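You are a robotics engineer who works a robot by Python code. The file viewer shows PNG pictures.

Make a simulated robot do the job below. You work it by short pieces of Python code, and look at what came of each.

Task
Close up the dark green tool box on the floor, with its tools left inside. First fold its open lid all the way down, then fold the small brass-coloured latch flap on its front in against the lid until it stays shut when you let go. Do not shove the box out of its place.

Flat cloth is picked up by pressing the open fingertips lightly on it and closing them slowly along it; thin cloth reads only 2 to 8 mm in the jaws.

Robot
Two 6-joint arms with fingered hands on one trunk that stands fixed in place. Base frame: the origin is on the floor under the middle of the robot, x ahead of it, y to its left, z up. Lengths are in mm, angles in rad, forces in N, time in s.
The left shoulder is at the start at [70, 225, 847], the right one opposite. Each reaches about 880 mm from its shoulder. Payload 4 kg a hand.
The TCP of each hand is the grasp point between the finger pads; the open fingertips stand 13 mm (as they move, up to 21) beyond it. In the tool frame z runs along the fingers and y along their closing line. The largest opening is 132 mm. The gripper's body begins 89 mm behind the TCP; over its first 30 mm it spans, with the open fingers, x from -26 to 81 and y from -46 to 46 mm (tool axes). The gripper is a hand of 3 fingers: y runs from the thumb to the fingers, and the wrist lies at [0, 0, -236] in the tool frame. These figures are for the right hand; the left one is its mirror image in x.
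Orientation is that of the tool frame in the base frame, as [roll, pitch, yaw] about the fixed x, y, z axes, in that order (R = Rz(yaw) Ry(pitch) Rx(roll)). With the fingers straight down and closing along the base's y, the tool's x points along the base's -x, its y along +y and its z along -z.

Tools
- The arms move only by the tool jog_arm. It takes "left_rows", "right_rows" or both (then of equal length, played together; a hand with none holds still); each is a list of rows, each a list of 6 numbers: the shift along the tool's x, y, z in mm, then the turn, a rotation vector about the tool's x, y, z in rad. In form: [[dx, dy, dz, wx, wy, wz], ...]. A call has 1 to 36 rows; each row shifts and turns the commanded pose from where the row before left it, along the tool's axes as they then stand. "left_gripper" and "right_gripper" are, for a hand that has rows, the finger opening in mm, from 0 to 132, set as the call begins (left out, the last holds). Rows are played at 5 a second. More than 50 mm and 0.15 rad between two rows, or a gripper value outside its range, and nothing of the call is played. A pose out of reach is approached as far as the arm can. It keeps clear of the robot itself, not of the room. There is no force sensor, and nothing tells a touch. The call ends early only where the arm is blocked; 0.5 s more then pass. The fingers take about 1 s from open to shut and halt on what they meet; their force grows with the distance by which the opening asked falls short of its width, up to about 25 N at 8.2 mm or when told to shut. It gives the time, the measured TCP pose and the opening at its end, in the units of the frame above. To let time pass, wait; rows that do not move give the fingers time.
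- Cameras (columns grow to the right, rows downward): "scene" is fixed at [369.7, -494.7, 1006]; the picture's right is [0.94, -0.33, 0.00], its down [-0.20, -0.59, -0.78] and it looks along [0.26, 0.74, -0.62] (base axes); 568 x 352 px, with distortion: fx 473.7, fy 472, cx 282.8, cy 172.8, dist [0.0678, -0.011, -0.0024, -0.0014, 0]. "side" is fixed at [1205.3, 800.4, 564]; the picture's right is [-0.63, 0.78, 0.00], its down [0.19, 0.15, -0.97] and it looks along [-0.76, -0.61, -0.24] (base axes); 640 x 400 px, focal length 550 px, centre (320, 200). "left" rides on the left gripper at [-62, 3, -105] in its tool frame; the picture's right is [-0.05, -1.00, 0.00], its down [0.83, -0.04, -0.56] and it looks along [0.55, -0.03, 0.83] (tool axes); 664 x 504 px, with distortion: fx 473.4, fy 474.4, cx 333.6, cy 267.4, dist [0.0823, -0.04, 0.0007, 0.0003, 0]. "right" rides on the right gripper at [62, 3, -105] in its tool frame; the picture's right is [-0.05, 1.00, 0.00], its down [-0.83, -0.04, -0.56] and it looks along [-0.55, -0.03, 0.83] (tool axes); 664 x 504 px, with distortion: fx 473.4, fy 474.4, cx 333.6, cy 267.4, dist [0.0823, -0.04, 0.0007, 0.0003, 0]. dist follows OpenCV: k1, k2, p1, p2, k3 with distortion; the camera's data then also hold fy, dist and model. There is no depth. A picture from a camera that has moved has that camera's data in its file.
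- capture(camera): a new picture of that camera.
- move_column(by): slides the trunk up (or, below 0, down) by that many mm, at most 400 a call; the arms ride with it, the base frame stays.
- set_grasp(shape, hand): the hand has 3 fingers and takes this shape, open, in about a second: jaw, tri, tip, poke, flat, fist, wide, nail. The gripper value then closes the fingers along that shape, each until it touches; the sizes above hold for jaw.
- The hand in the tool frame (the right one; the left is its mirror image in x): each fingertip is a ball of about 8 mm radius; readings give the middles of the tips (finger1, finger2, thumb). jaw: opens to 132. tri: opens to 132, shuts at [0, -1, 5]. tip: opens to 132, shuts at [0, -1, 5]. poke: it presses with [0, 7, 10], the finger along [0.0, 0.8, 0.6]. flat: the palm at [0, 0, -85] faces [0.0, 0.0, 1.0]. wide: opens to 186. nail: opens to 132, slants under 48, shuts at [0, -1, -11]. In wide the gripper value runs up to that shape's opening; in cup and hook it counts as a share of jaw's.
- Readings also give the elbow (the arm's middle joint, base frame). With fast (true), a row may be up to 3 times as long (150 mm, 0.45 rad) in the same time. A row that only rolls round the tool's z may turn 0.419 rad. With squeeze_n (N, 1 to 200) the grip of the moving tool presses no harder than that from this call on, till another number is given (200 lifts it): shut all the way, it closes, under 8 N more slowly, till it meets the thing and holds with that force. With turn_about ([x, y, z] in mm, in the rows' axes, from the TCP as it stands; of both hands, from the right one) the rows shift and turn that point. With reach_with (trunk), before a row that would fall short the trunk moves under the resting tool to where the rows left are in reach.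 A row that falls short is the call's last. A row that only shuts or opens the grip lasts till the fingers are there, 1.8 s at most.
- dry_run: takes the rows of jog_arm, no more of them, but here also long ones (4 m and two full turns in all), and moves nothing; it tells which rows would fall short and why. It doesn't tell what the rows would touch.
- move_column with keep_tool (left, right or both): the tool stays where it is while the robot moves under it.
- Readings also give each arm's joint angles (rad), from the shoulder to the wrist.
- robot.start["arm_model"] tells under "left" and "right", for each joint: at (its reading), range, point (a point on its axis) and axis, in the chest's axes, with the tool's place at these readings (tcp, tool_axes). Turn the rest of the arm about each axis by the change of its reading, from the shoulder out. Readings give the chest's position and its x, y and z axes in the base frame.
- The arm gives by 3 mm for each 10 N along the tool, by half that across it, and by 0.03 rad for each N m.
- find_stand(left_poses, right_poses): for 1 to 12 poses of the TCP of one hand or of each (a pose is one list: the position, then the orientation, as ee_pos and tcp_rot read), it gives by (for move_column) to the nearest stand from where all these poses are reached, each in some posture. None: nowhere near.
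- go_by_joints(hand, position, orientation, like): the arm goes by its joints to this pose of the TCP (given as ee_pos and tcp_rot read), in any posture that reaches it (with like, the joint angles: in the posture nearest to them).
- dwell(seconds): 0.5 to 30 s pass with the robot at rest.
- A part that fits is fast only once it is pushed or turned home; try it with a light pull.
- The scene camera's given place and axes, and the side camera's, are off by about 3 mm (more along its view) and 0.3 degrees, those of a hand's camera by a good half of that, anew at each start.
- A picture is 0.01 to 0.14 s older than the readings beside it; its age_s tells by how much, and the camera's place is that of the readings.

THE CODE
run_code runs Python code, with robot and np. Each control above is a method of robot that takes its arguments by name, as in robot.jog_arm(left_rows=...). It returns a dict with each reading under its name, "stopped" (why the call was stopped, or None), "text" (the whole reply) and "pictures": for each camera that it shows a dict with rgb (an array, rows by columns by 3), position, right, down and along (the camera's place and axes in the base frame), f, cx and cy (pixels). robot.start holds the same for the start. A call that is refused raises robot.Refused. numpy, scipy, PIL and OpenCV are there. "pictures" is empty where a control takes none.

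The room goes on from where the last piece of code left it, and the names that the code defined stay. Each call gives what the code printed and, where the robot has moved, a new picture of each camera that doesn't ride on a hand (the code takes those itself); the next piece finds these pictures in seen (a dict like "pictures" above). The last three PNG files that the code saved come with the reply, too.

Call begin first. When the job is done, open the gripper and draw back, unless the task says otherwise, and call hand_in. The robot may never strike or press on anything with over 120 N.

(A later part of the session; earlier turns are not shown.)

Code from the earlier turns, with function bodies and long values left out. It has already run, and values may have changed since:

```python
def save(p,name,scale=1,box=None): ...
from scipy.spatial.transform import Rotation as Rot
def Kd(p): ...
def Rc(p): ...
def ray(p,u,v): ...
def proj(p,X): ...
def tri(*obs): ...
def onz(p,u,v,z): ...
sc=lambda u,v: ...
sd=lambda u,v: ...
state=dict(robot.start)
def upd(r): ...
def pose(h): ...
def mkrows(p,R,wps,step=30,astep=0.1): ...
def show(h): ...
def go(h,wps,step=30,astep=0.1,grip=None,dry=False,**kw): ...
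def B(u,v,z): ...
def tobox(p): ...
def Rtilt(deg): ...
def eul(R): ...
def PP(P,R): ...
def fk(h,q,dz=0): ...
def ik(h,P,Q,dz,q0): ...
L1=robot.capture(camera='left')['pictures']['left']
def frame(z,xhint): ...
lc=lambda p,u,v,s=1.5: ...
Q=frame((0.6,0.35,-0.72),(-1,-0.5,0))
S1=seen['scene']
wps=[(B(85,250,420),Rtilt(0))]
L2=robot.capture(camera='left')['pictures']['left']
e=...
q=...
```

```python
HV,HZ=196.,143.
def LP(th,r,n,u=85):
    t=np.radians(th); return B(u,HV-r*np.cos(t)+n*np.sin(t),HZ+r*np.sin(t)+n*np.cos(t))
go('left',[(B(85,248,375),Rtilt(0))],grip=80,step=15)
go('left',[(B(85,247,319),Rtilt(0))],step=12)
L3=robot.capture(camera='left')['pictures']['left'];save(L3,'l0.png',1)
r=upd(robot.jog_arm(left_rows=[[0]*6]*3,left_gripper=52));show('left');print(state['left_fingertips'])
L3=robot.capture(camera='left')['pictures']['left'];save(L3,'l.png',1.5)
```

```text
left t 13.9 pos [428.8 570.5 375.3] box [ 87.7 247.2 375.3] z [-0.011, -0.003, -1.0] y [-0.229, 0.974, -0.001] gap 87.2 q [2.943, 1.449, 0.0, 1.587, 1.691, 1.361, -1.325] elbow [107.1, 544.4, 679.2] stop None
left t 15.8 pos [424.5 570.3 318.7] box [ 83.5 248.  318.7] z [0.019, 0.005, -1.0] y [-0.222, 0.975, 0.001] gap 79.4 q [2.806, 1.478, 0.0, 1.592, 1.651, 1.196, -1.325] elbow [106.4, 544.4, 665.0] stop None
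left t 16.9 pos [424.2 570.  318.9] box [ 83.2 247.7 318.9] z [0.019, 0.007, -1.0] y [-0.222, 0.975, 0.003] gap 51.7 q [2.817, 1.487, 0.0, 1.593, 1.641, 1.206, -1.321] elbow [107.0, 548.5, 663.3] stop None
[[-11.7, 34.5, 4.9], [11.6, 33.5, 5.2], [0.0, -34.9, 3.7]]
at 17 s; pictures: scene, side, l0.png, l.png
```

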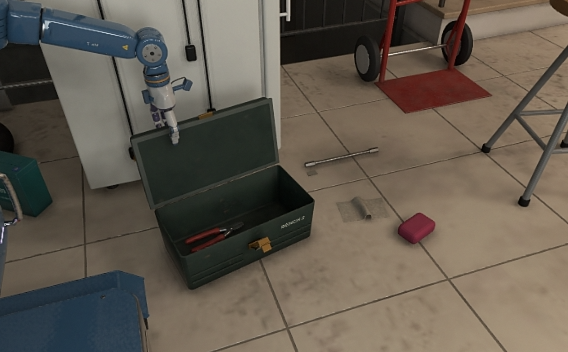

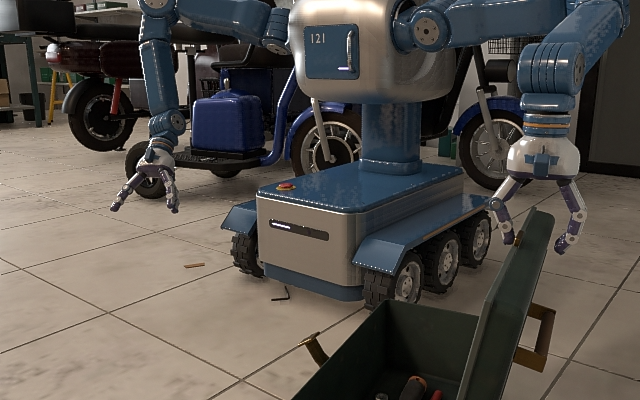

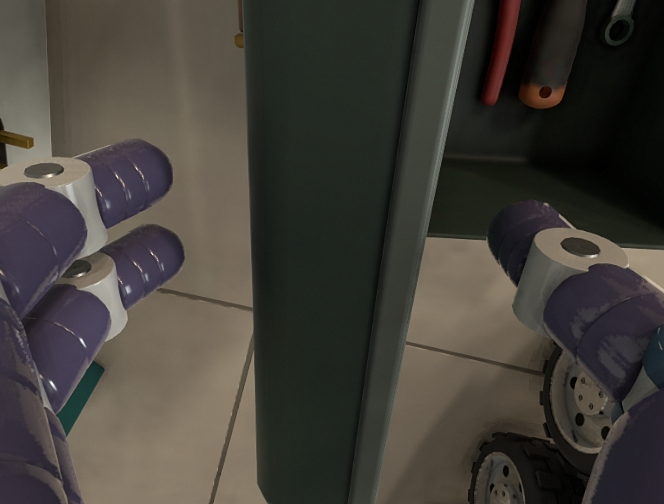

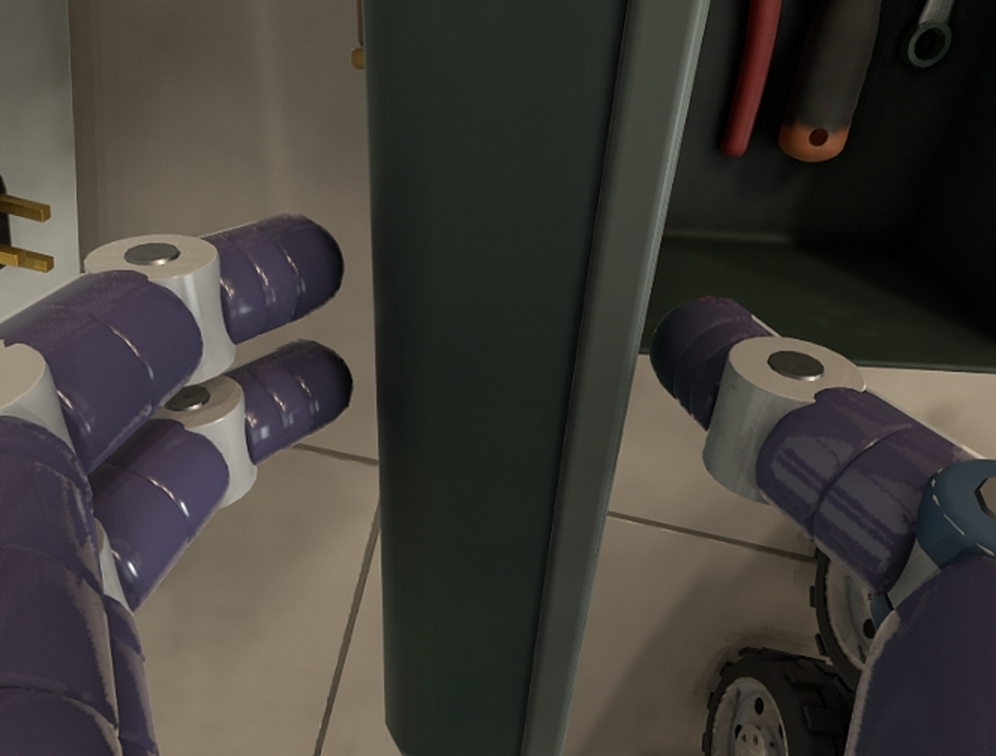

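```python
def tilt(th): return float(np.interp(th,[0,10,30,50,70,90,101],[58,56,45,32,17,2,0]))
wps=[(LP(th,182,17),Rtilt(tilt(th))) for th in np.arange(98,64,-3)]
go('left',wps,step=15)
L4=robot.capture(camera='left')['pictures']['left'];save(L4,'l.png',1.5)
```

```text
left t 19.8 pos [449.4 460.2 316. ] box [ 83.4 135.1 316. ] z [-0.052, 0.341, -0.939] y [-0.214, 0.914, 0.344] gap 51.6 q [2.354, 0.656, 0.0, 1.887, 1.744, 0.778, -0.618] elbow [271.8, 421.1, 807.5] stop None
at 20 s; pictures: scene, side, l.png
```

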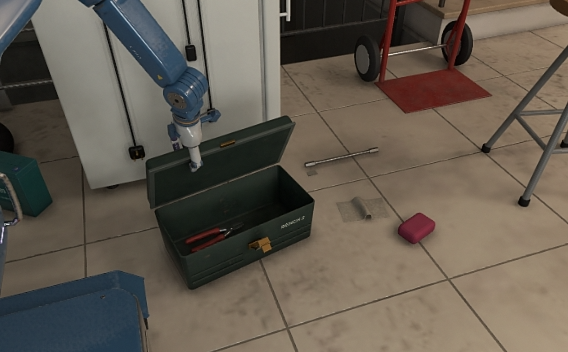

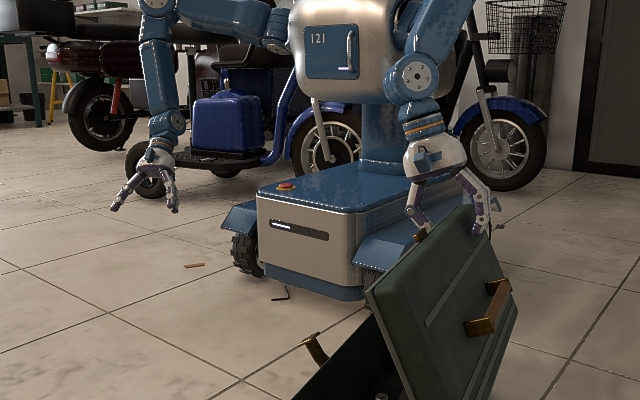

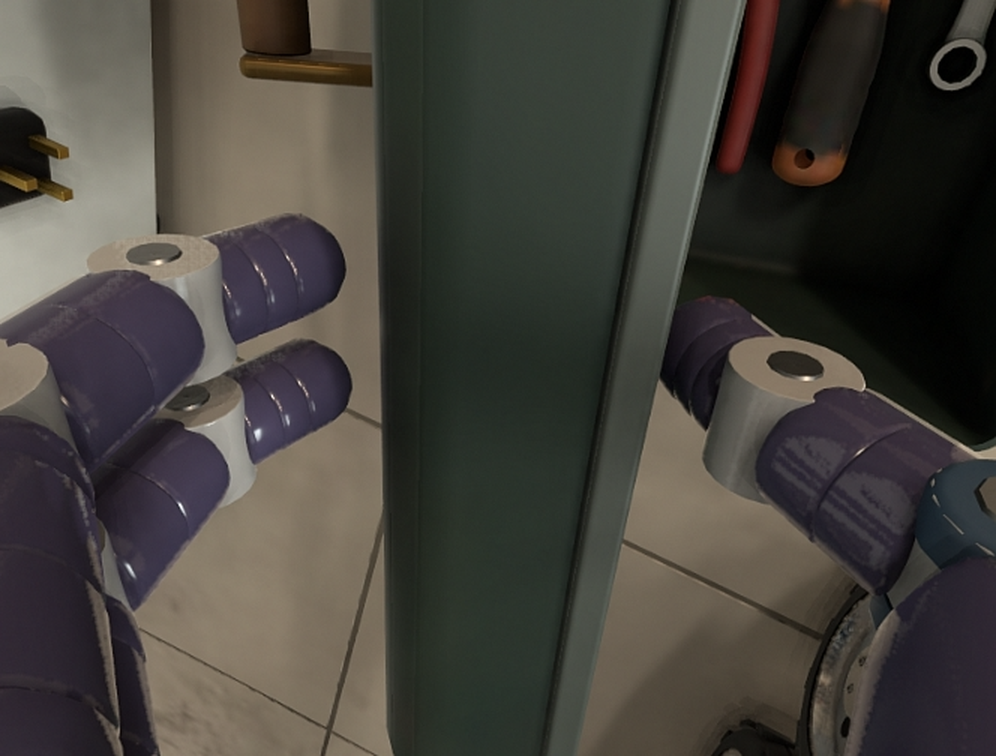

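```python
TH=np.array([0,-34.9,3.7])
def bythumb(X,t): Q=Rtilt(t); return (X-Q@TH,Q)
p,R=pose('left');print(tobox(p+R@TH),tobox(LP(64,180,-8.5)))
wps=[bythumb(LP(th,181,-8.5),tilt(th)) for th in np.arange(61,24,-3)]
go('left',wps,step=16)
L5=robot.capture(camera='left')['pictures']['left'];save(L5,'l.png',1.5)
```

```text
[ 83.7 103.6 300.5] [ 85.  109.5 301.1]
left t 23.0 pos [469.2 377.7 239.9] box [ 84.4  50.2 239.9] z [-0.166, 0.726, -0.667] y [-0.147, 0.651, 0.745] gap 52.3 q [1.845, -0.056, 0.0, 1.578, 2.046, 0.92, -0.305] elbow [390.1, 208.2, 707.9] stop None
at 23 s; pictures: scene, side, l.png
```

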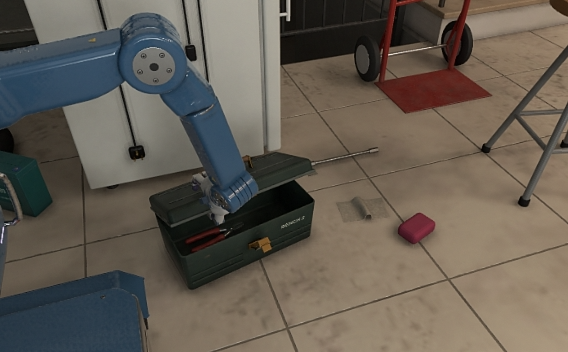

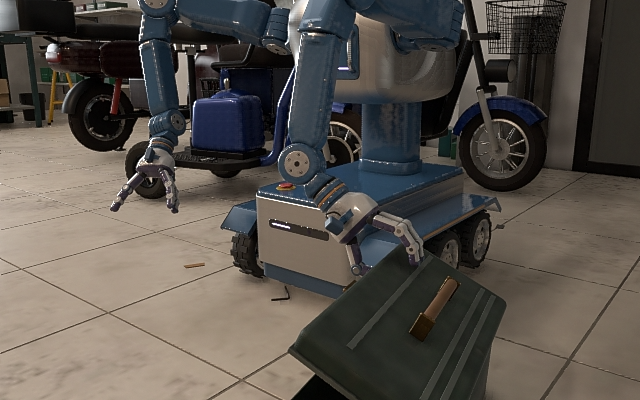

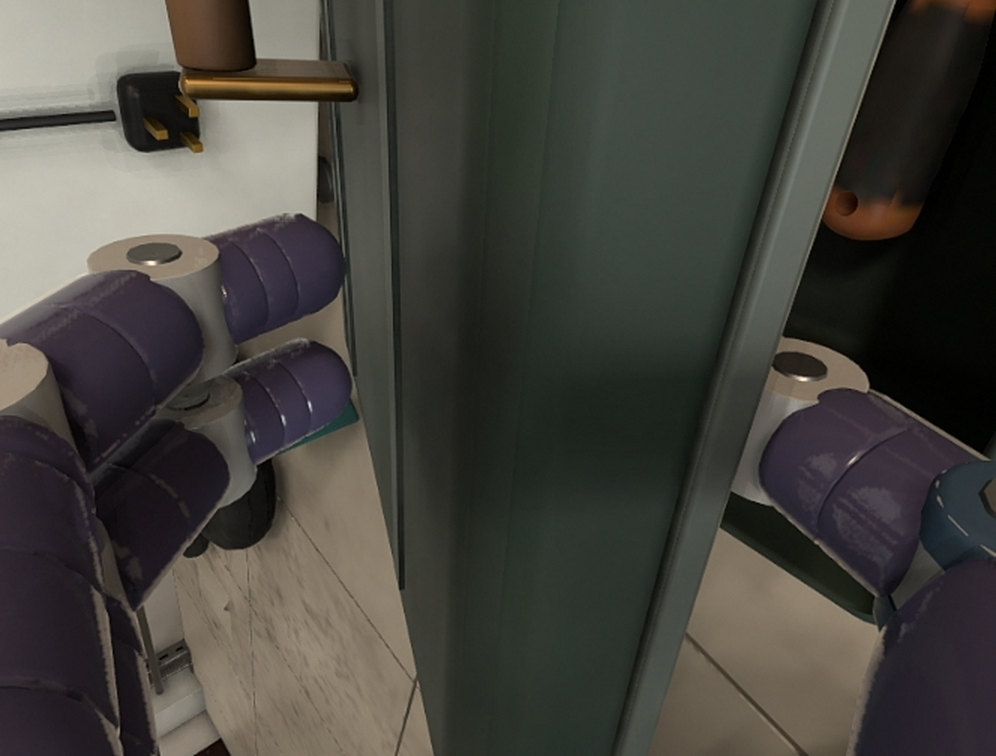

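```python
wps=[bythumb(LP(21,184,-8.5),50),bythumb(LP(17,187,-8.5),51),bythumb(LP(13,189,-8.5),52),bythumb(B(85,6,168),52),bythumb(B(85,4,161),52)]
go('left',wps,step=8)
p,R=pose('left');print('thumb',tobox(p+R@np.array(state['left_fingertips'][2])))
L6=robot.capture(camera='left')['pictures']['left'];save(L6,'l.png',1.5)
```

```text
left t 25.3 pos [475.6 351.  191.5] box [ 84.8  22.8 191.5] z [-0.177, 0.77, -0.613] y [-0.136, 0.598, 0.79] gap 52.7 q [1.648, -0.134, 0.0, 1.354, 2.105, 1.023, -0.305] elbow [389.7, 181.4, 641.6] stop None
thumb [ 85.1   4.4 160.5]
at 25 s; pictures: scene, side, l.png
```

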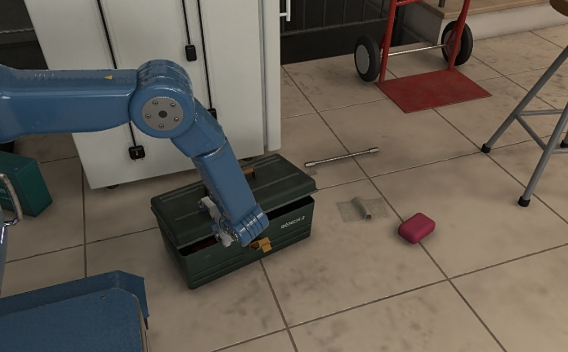

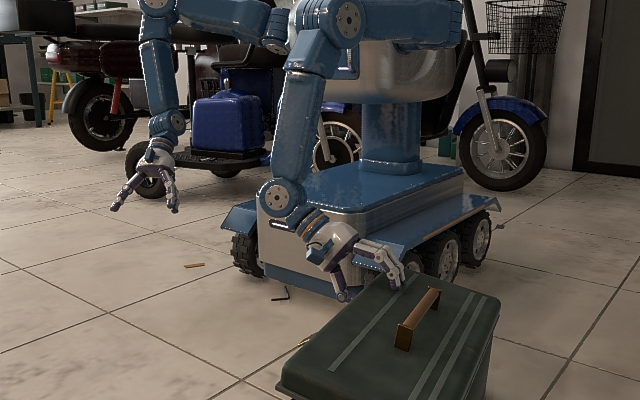

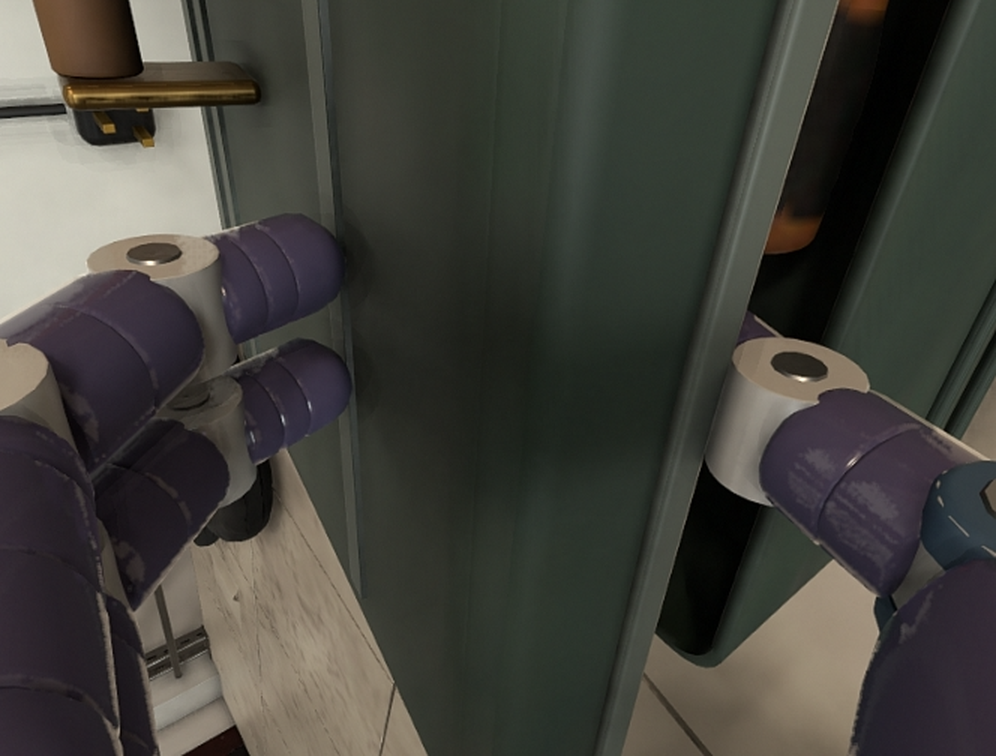

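```python
wps=[bythumb(B(85,v,z),52) for v,z in [(0,157),(-4,154.5),(-8,153.5),(-11,152),(-14,150),(-16,147.5),(-18,145),(-20,143),(-23,142),(-28,142),(-35,145)]]
go('left',wps,step=6)
L7=robot.capture(camera='left')['pictures']['left'];save(L7,'l0.png',1.5)
go('left',[bythumb(B(85,-55,170),52),(B(100,-50,250),Rtilt(45))],step=20)
L8=robot.capture(camera='left')['pictures']['left'];save(L8,'l.png',1.5)
```

```text
left t 28.9 pos [486.7 312.  173.4] box [ 86.9 -17.7 173.4] z [-0.176, 0.768, -0.616] y [-0.135, 0.601, 0.788] gap 51.8 q [1.569, -0.206, 0.0, 1.213, 2.192, 1.084, -0.347] elbow [386.2, 159.5, 617.8] stop None
left t 30.3 pos [504.8 284.8 250.9] box [ 98.6 -48.2 250.9] z [-0.15, 0.688, -0.71] y [-0.155, 0.693, 0.704] gap 51.8 q [1.855, -0.264, 0.0, 1.431, 2.361, 0.965, -0.466] elbow [377.5, 142.0, 705.6] stop None
at 30 s; pictures: scene, side, l0.png, l.png
```

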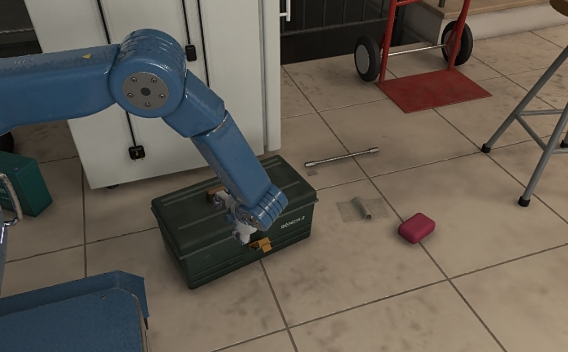

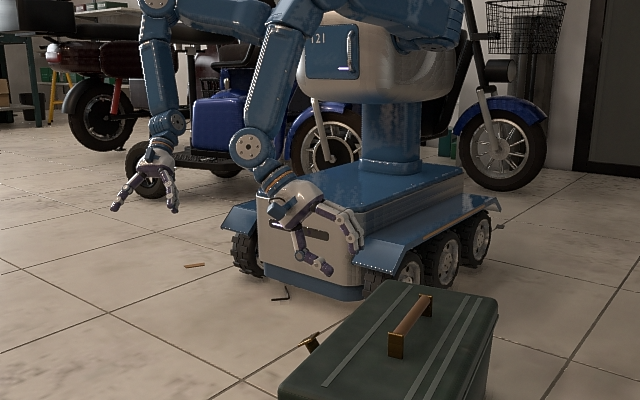

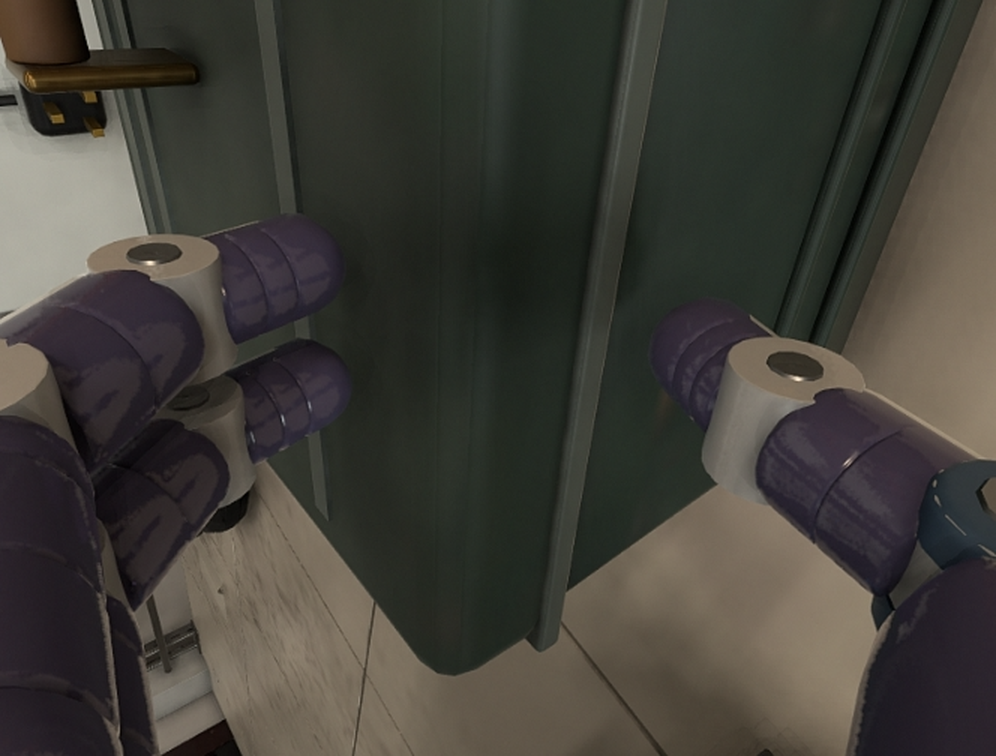

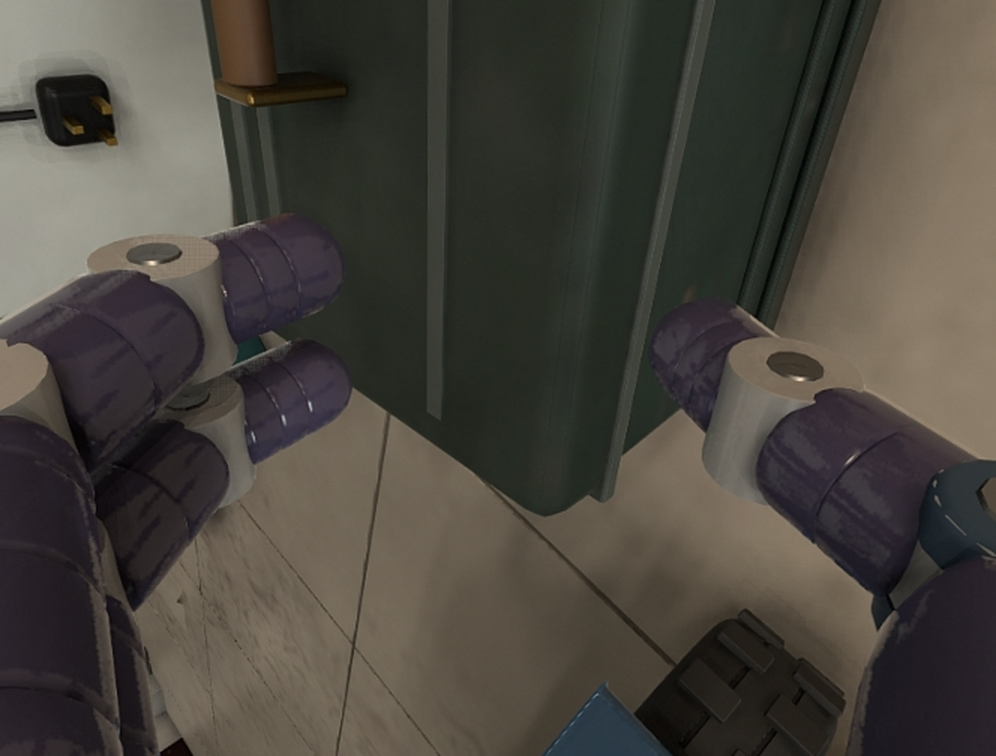

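```python
r=upd(robot.move_column(by=-100,keep_tool='both'));show('left');show('right')
wps=[(B(188,-75,215),Rtilt(40))]
r=go('left',wps,dry=True)
if 'short' not in r['text']:
    go('left',wps,grip=90)
    L9=robot.capture(camera='left')['pictures']['left'];save(L9,'l.png',1.5)
```

```text
left t 32.0 pos [506.3 284.4 250.6] box [ 99.9 -49.  250.6] z [-0.152, 0.69, -0.708] y [-0.156, 0.69, 0.707] gap 51.8 q [2.056, -0.295, 0.0, 1.559, 2.452, 0.981, -0.565] elbow [356.9, 133.5, 693.6] stop None
right t 32.0 pos [ 492.1 -298.7  239. ] box [ -43.1 -614.4  239. ] z [0.603, 0.354, -0.715] y [-0.447, 0.892, 0.065] gap 132.3 q [2.398, 1.18, 0.0, 2.164, -0.188, 0.223, -2.859] elbow [173.8, -525.5, 648.1] stop None
every row is in reach
left fingertips at the last pose, as now bent (base frame): [[603.0, 310.0, 233.0], [579.0, 305.0, 232.0], [603.0, 255.0, 190.0]]
left t 33.3 pos [598.9 278.6 215.3] box [189.  -75.1 215.3] z [-0.153, 0.624, -0.766] y [-0.173, 0.747, 0.642] gap 89.7 q [1.785, -0.183, 0.0, 1.012, 2.485, 1.162, -0.771] elbow [384.2, 166.5, 613.8] stop None
at 33 s; pictures: scene, side, l.png
```

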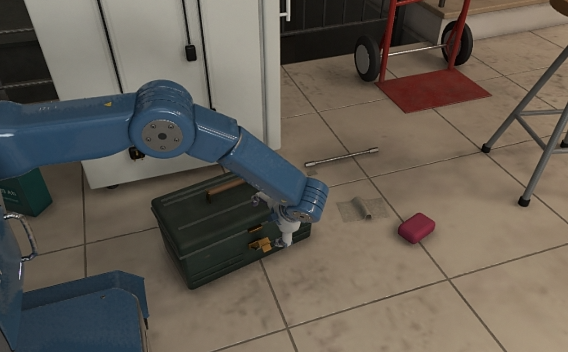

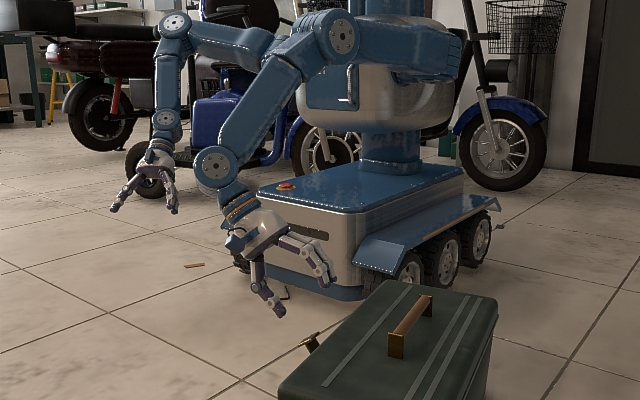

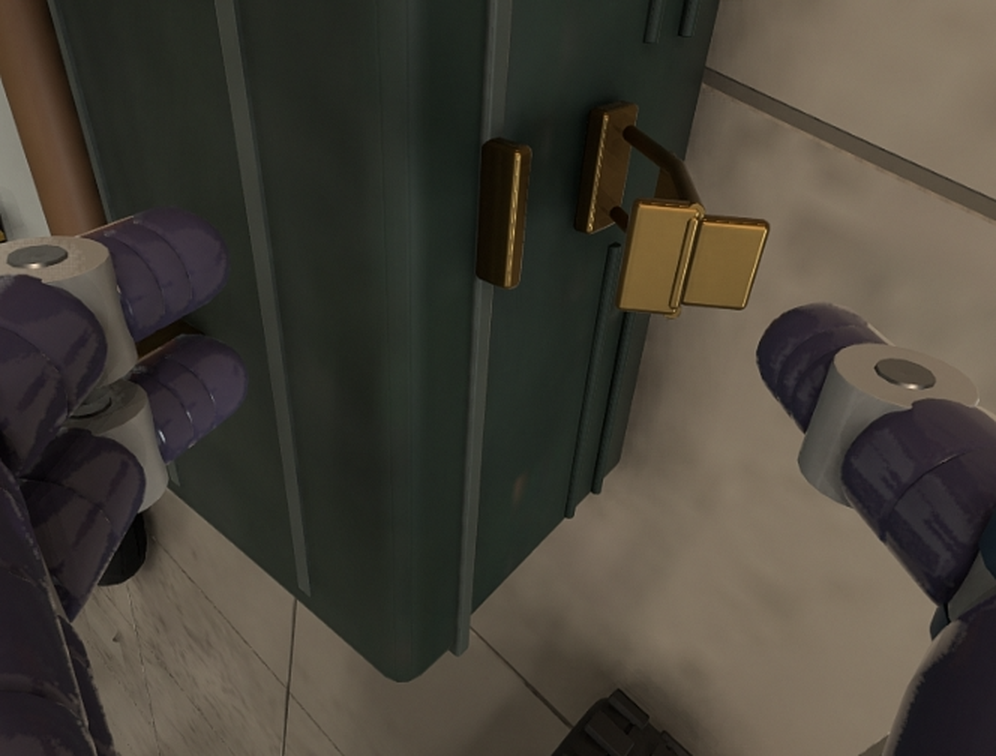

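```python
wps=[(B(200,-115,150),Rtilt(40))]
r=go('left',wps,dry=True)
if 'short' not in r['text']:
    go('left',wps,step=20)
    L10=robot.capture(camera='left')['pictures']['left'];save(L10,'l.png',1.5)
    save(L9,'a.png',4,(300,50,540,230))
```

```text
every row is in reach
left fingertips at the last pose, as now bent (base frame): [[620.0, 287.0, 180.0], [596.0, 283.0, 179.0], [626.0, 204.0, 112.0]]
left t 34.5 pos [616.6 241.2 148.3] box [ 197.9 -115.5  148.3] z [-0.149, 0.626, -0.766] y [-0.167, 0.747, 0.643] gap 89.8 q [1.442, -0.216, 0.0, 0.504, 2.471, 1.339, -0.829] elbow [380.9, 154.5, 505.2] stop None
at 34 s; pictures: scene, side, l.png, a.png
```

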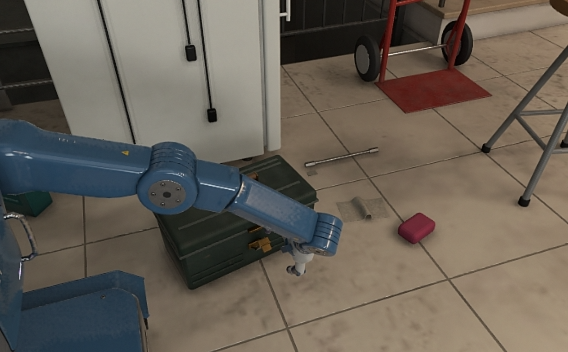

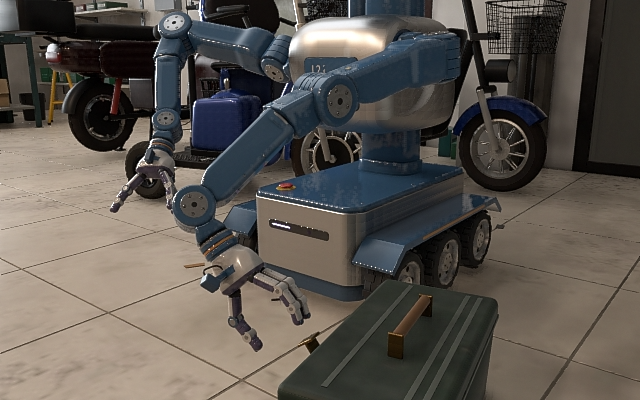

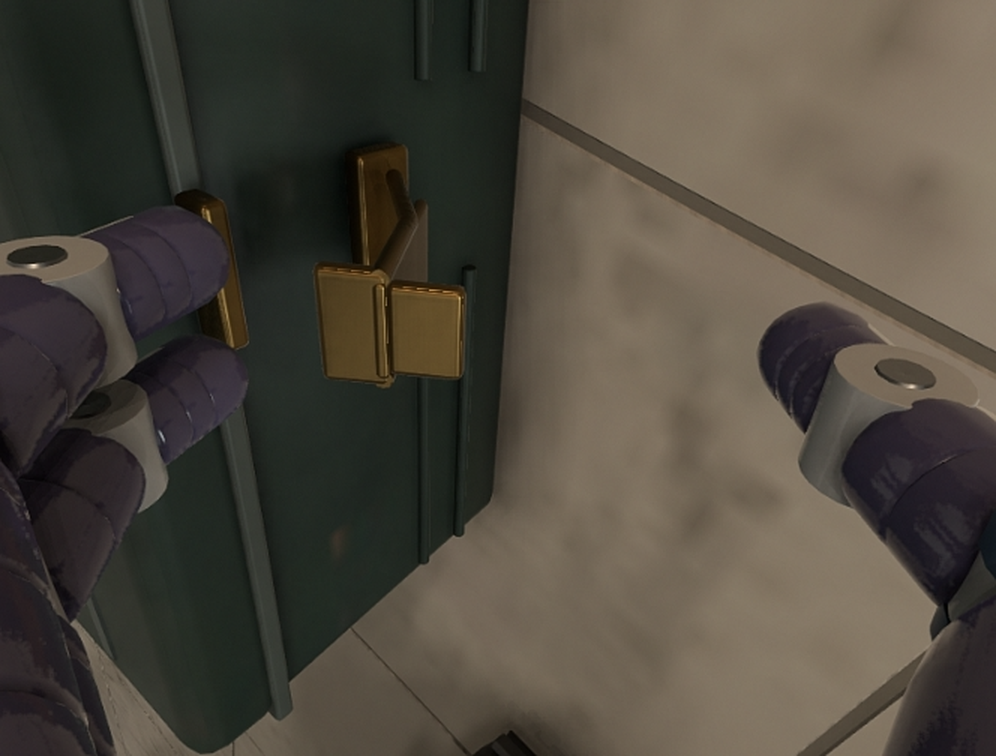

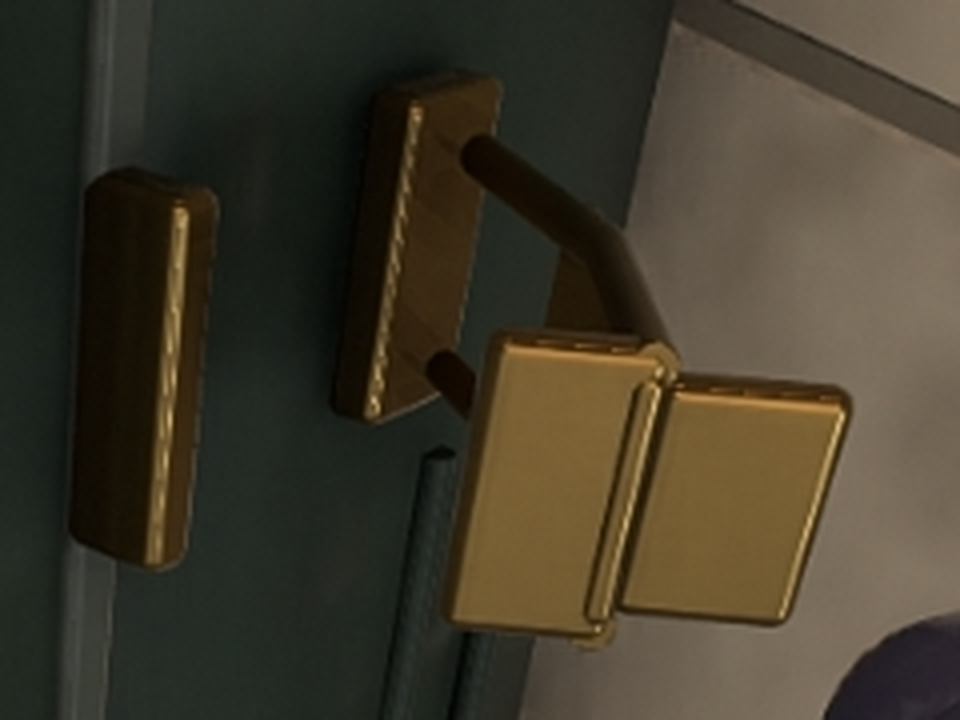

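```python
a=lambda u,v:(L9,300+(u+.5)/4-.5,50+(v+.5)/4-.5)
pts=dict(tab_far=[a(850,395),lc(L10,465,287)],tab_near=[a(788,622),lc(L10,461,378)],
 hook_far=[a(495,335),lc(L10,316,265)],hook_near=[a(447,625),lc(L10,326,378)],
 top_far=[a(660,360),lc(L10,380,277)],top_near=[a(592,640),lc(L10,385,384)],
 knee=[a(605,235),lc(L10,410,215)],root=[a(478,152),lc(L10,394,177)],
 plate_top=[a(415,100),lc(L10,360,153)],plate_bot=[a(498,85),lc(L10,406,148)],
 catch_far=[a(180,205),lc(L10,214,200)],catch_near=[a(152,565),lc(L10,238,346)],
 lidcorner=[lc(L9,462,654),lc(L10,281,717)])
for k,o in pts.items():
    X,e=tri(*o);print(k,tobox(X),e)
save(L10,'a.png',4,(100,70,340,290))
```

```text
tab_far [191.2 -83.2 123.3] [0.1, 0.1]
tab_near [169.3 -84.3 125.6] [0.5, 0.5]
hook_far [194.9 -58.  144.1] [0.4, 0.4]
hook_near [166.8 -58.7 145.3] [0.5, 0.5]
top_far [194.3 -70.8 137.3] [0.4, 0.4]
top_near [166.3 -70.1 136.9] [0.5, 0.5]
knee [194.7 -48.8 106.9] [0.3, 0.3]
root [194.2 -21.   86.7] [0.5, 0.5]
plate_top [200.8 -16.3  94.9] [0.1, 0.1]
plate_bot [199.9 -17.2  77.9] [0.2, 0.2]
catch_far [199.2 -21.6 144.6] [0.3, 0.3]
catch_near [161.1 -22.4 146. ] [0.4, 0.4]
lidcorner [ -9.1 -15.  151.3] [0.2, 0.2]
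at 34 s; pictures: a.png
```

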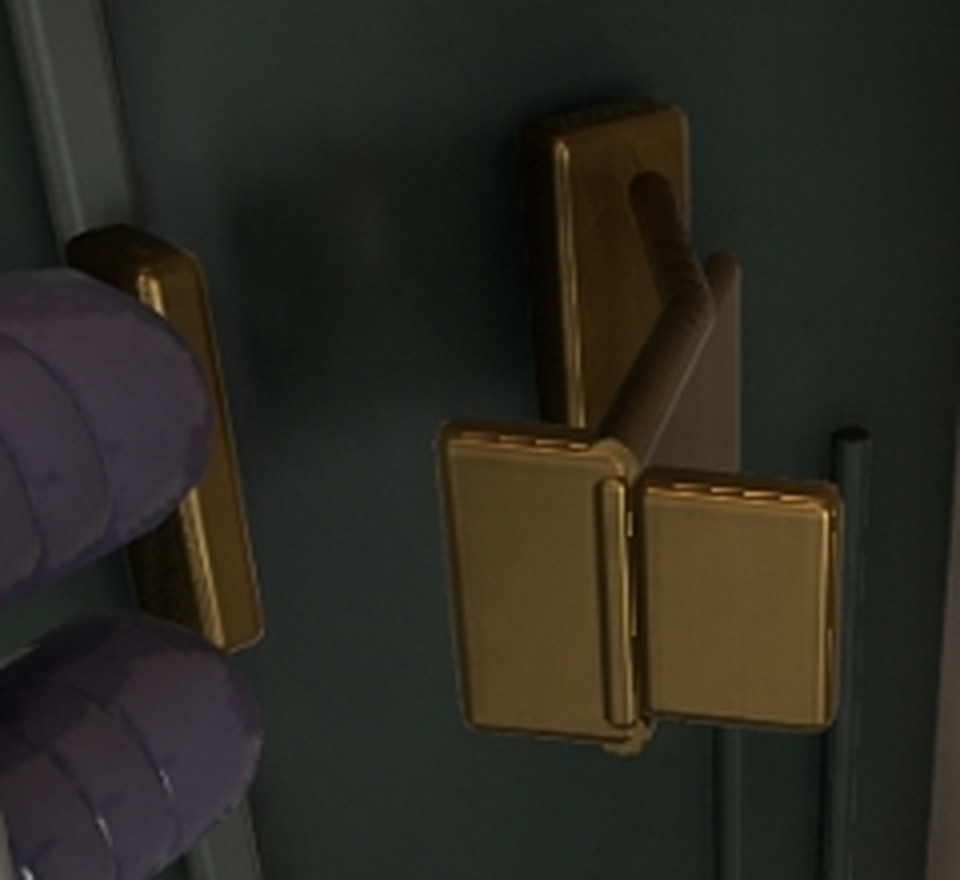

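```python
go('left',[(B(181,-130,175),Rtilt(40))],step=20)
r=upd(robot.move_column(by=-50,keep_tool='left'));show('left');show('right')
r=upd(robot.set_grasp(shape='poke',hand='left'));print(r['text'])
L11=robot.capture(camera='left')['pictures']['left'];save(L11,'l.png',1.5)
D2=robot.capture(camera='side')['pictures']['side'];save(D2,'d.png',4,(160,180,400,400))
```

```text
left t 35.3 pos [603.5 222.4 177.3] box [ 181.  -131.   177.3] z [-0.13, 0.626, -0.769] y [-0.168, 0.75, 0.639] gap 89.8 q [1.634, -0.269, 0.0, 0.812, 2.506, 1.232, -0.737] elbow [382.2, 139.0, 563.6] stop None
left t 36.8 pos [604.  222.7 177.2] box [ 181.5 -130.8  177.2] z [-0.131, 0.625, -0.77] y [-0.168, 0.751, 0.639] gap 89.8 q [1.782, -0.283, 0.0, 0.941, 2.553, 1.232, -0.766] elbow [381.6, 129.8, 561.5] stop None
right t 36.8 pos [ 491.7 -297.9  188.6] box [ -43.3 -613.6  188.6] z [0.603, 0.354, -0.715] y [-0.447, 0.892, 0.065] gap 132.3 q [2.396, 1.176, 0.0, 2.164, -0.206, 0.225, -2.838] elbow [175.6, -524.9, 598.2] stop None
t: 38.4
left_ee_pos: [604.3, 223.4, 176.4]
left_tcp_rot: [2.449, 0.007, -2.927]
left_finger_gap: 0.0
left_shape: poke
left_fingertips: [[-11.5, 15.3, -17.9], [12.7, 14.8, -17.4], [0.3, 26.3, -13.6]]
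left_joint angles: [1.782, -0.283, 0.0, 0.941, 2.553, 1.232, -0.764]
left_elbow: [381.6, 129.8, 561.5]
right_ee_pos: [491.6, -297.9, 188.4]
right_tcp_rot: [3.051, 0.77, -2.74]
right_finger_gap: 132.3
right_shape: jaw
right_fingertips: [[11.4, 74.3, 5.6], [-11.5, 74.3, 4.5], [0.2, -75.6, 4.3]]
right_joint angles: [2.396, 1.176, 0.0, 2.164, -0.206, 0.225, -2.838]
right_elbow: [175.6, -524.9, 598.2]
trunk travel left (down, up): [-59.0, 781.0]
chest position: [9.6, 0.2, 526.7]
chest axes: [[0.9998, 0.0, -0.0191], [0.0, 1.0, 0.0], [0.0191, 0.0, 0.9998]]
at 38 s; pictures: scene, side, l.png, d.png
```

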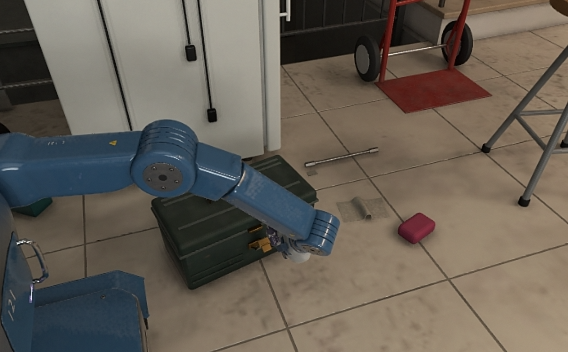

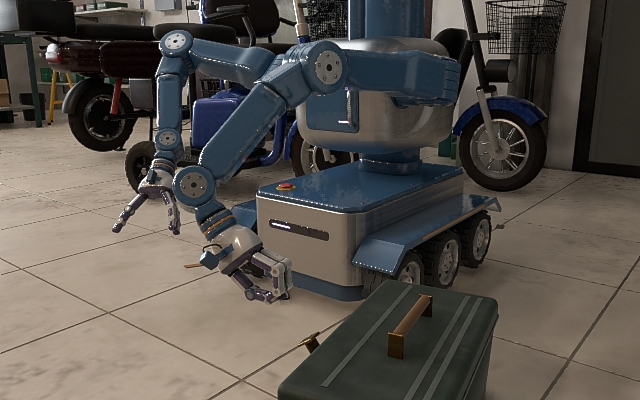

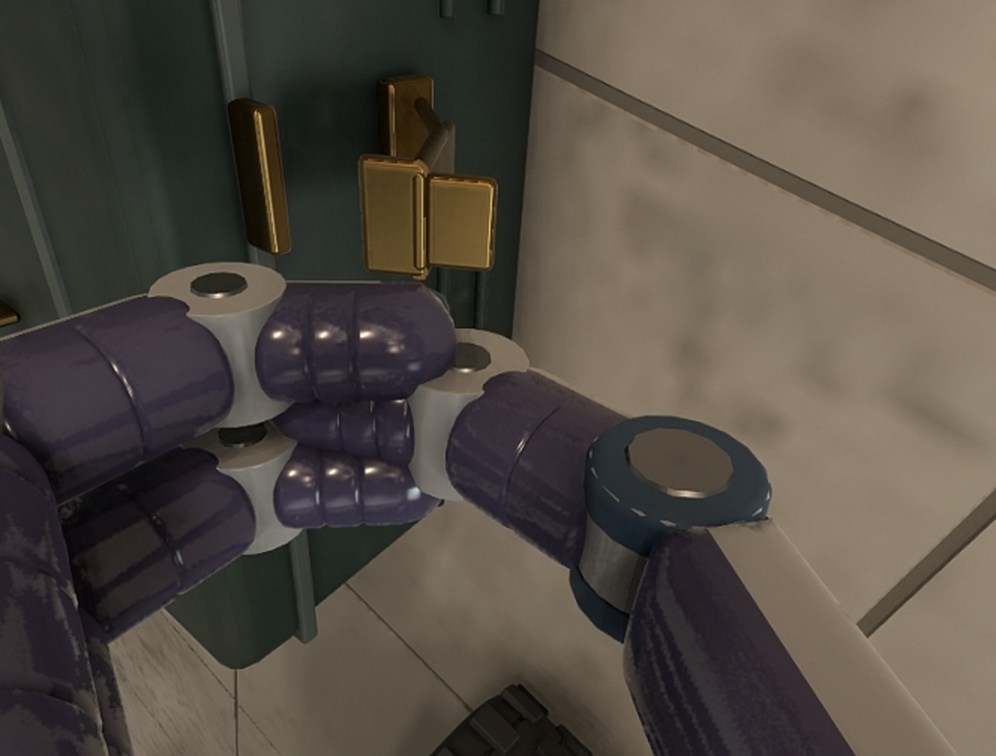

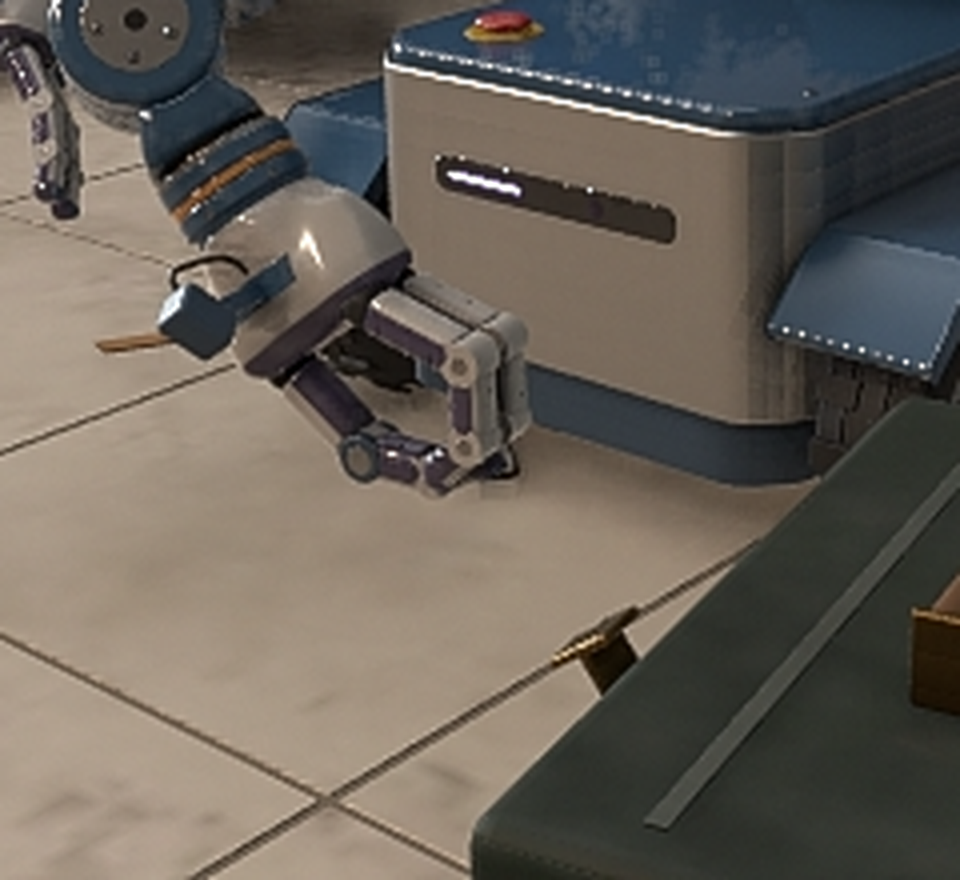

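```python
r=upd(robot.set_grasp(shape='jaw',hand='left'));show('left');print(state['left_fingertips'])
r=upd(robot.jog_arm(left_rows=[[0]*6]*4,left_gripper=56));show('left');print(state['left_fingertips'])
L12=robot.capture(camera='left')['pictures']['left'];save(L12,'l.png',1.5)
p,R=pose('left')
def intool(pic,u,v,x):
    o,d=ray(*lc(pic,u,v));o=R.T@(o-p);d=R.T@d;return o+d*(x-o[0])/d[0]
for x in (-9,-11): print(intool(L12,803,366,x))
D2=robot.capture(camera='side')['pictures']['side'];save(D2,'d.png',4,(160,180,400,400))
```

```text
left t 39.3 pos [604.3 223.4 176.4] box [ 182.  -130.2  176.4] z [-0.131, 0.623, -0.771] y [-0.169, 0.752, 0.637] gap 129.3 q [1.782, -0.283, 0.0, 0.941, 2.553, 1.232, -0.764] elbow [381.6, 129.8, 561.5] stop None
[[-11.8, 69.2, 5.7], [12.4, 71.8, 5.7], [0.4, -70.6, 5.6]]
left t 41.6 pos [604.3 223.4 176.4] box [ 182.  -130.2  176.4] z [-0.131, 0.623, -0.771] y [-0.169, 0.752, 0.637] gap 55.8 q [1.782, -0.283, 0.0, 0.941, 2.553, 1.232, -0.764] elbow [381.6, 129.8, 561.5] stop None
[[-12.3, 36.1, 5.1], [12.4, 34.9, 5.3], [-1.0, -37.1, 4.3]]
[ -9.  -43.3 -14.4]
[-11.  -41.4 -17.9]
at 42 s; pictures: scene, side, l.png, d.png
```

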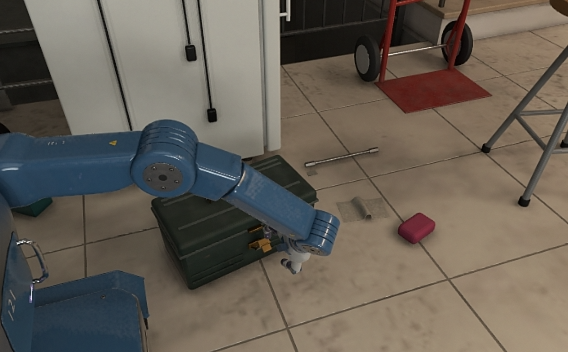

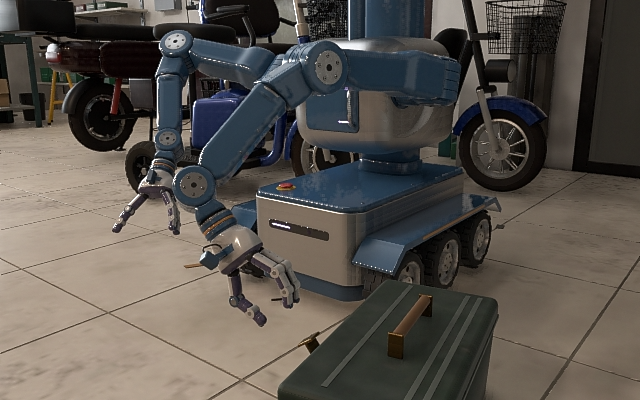

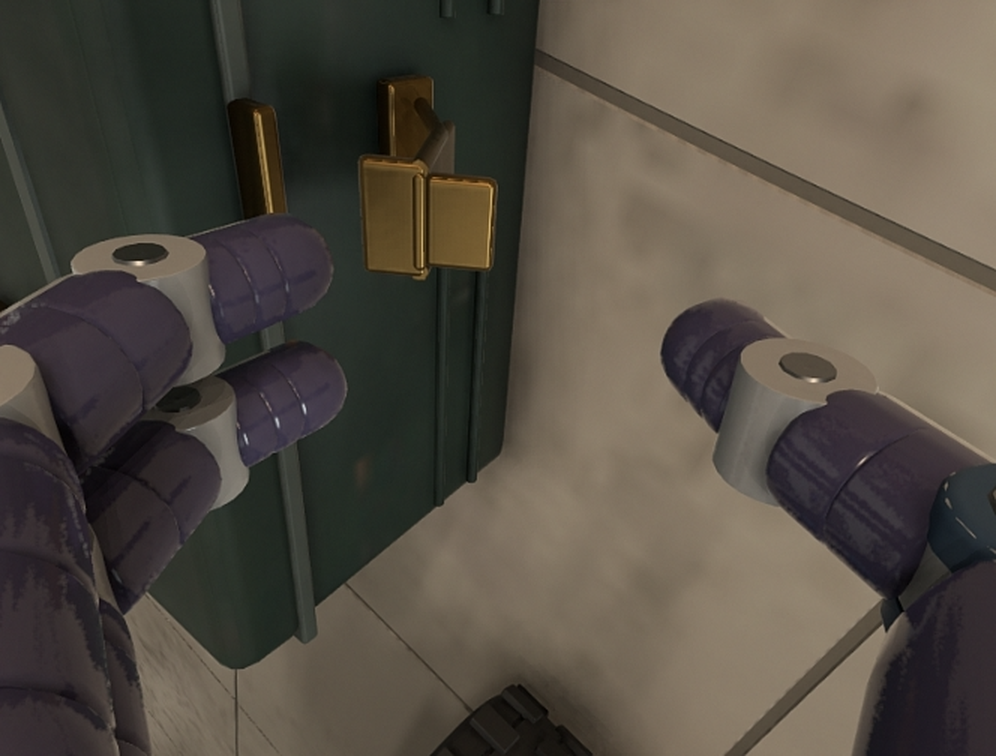

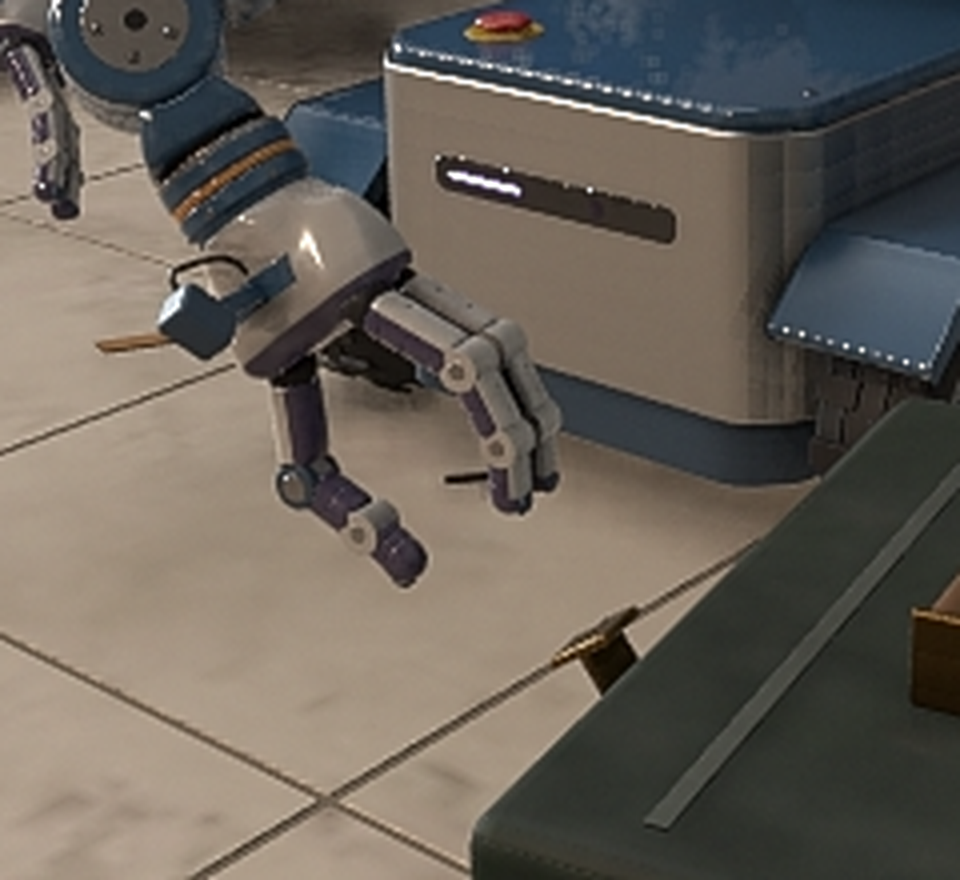

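```python
QL=Rot.from_euler('z',-15,degrees=True).as_matrix()@Rtilt(65)
TH2=np.array([0,-41.8,4.0])
def tp(v,z,u=180.5): return (B(u,v,z)-QL@TH2,QL)
def arc(phi,r):  # phi from vertical
    t=np.radians(phi);return -19-r*np.sin(t),86+r*np.cos(t)
path=[tp(-125,125),tp(-100,105),tp(-62,107)]+[tp(*arc(f,r)) for f,r in[(55,50),(45,52),(35,54),(23,56)]]
r=go('left',path,dry=True)
if 'short' not in r['text']:
    go('left',path[:2],step=15,astep=0.08,grip=66)
    p,R=pose('left');print('tips',[tobox(p+R@np.array(f)) for f in state['left_fingertips']],state['left_fingertips'])
    L13=robot.capture(camera='left')['pictures']['left'];save(L13,'l.png',1.5)
    D2=robot.capture(camera='side')['pictures']['side'];save(D2,'d.png',4,(160,180,400,400))
```

```text
every row is in reach
left fingertips at the last pose, as now bent (base frame): [[596.0, 344.0, 209.0], [572.0, 345.0, 208.0], [583.0, 313.0, 143.0]]
left t 44.1 pos [596.3 267.1 144.4] box [183.9 -85.8 144.4] z [0.034, 0.907, -0.419] y [0.021, 0.418, 0.908] gap 65.5 q [1.538, -0.319, 0.0, 0.873, 2.039, 1.4, -0.63] elbow [375.8, 123.4, 484.7] stop None
tips [array([200.7, -68.1, 179.3]), array([178.2, -62.3, 179.7]), array([180.1, -99.8, 104.1])] [[-11.5, 40.7, 4.8], [11.8, 40.9, 4.5], [-0.2, -42.7, 3.7]]
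at 44 s; pictures: scene, side, l.png, d.png
```

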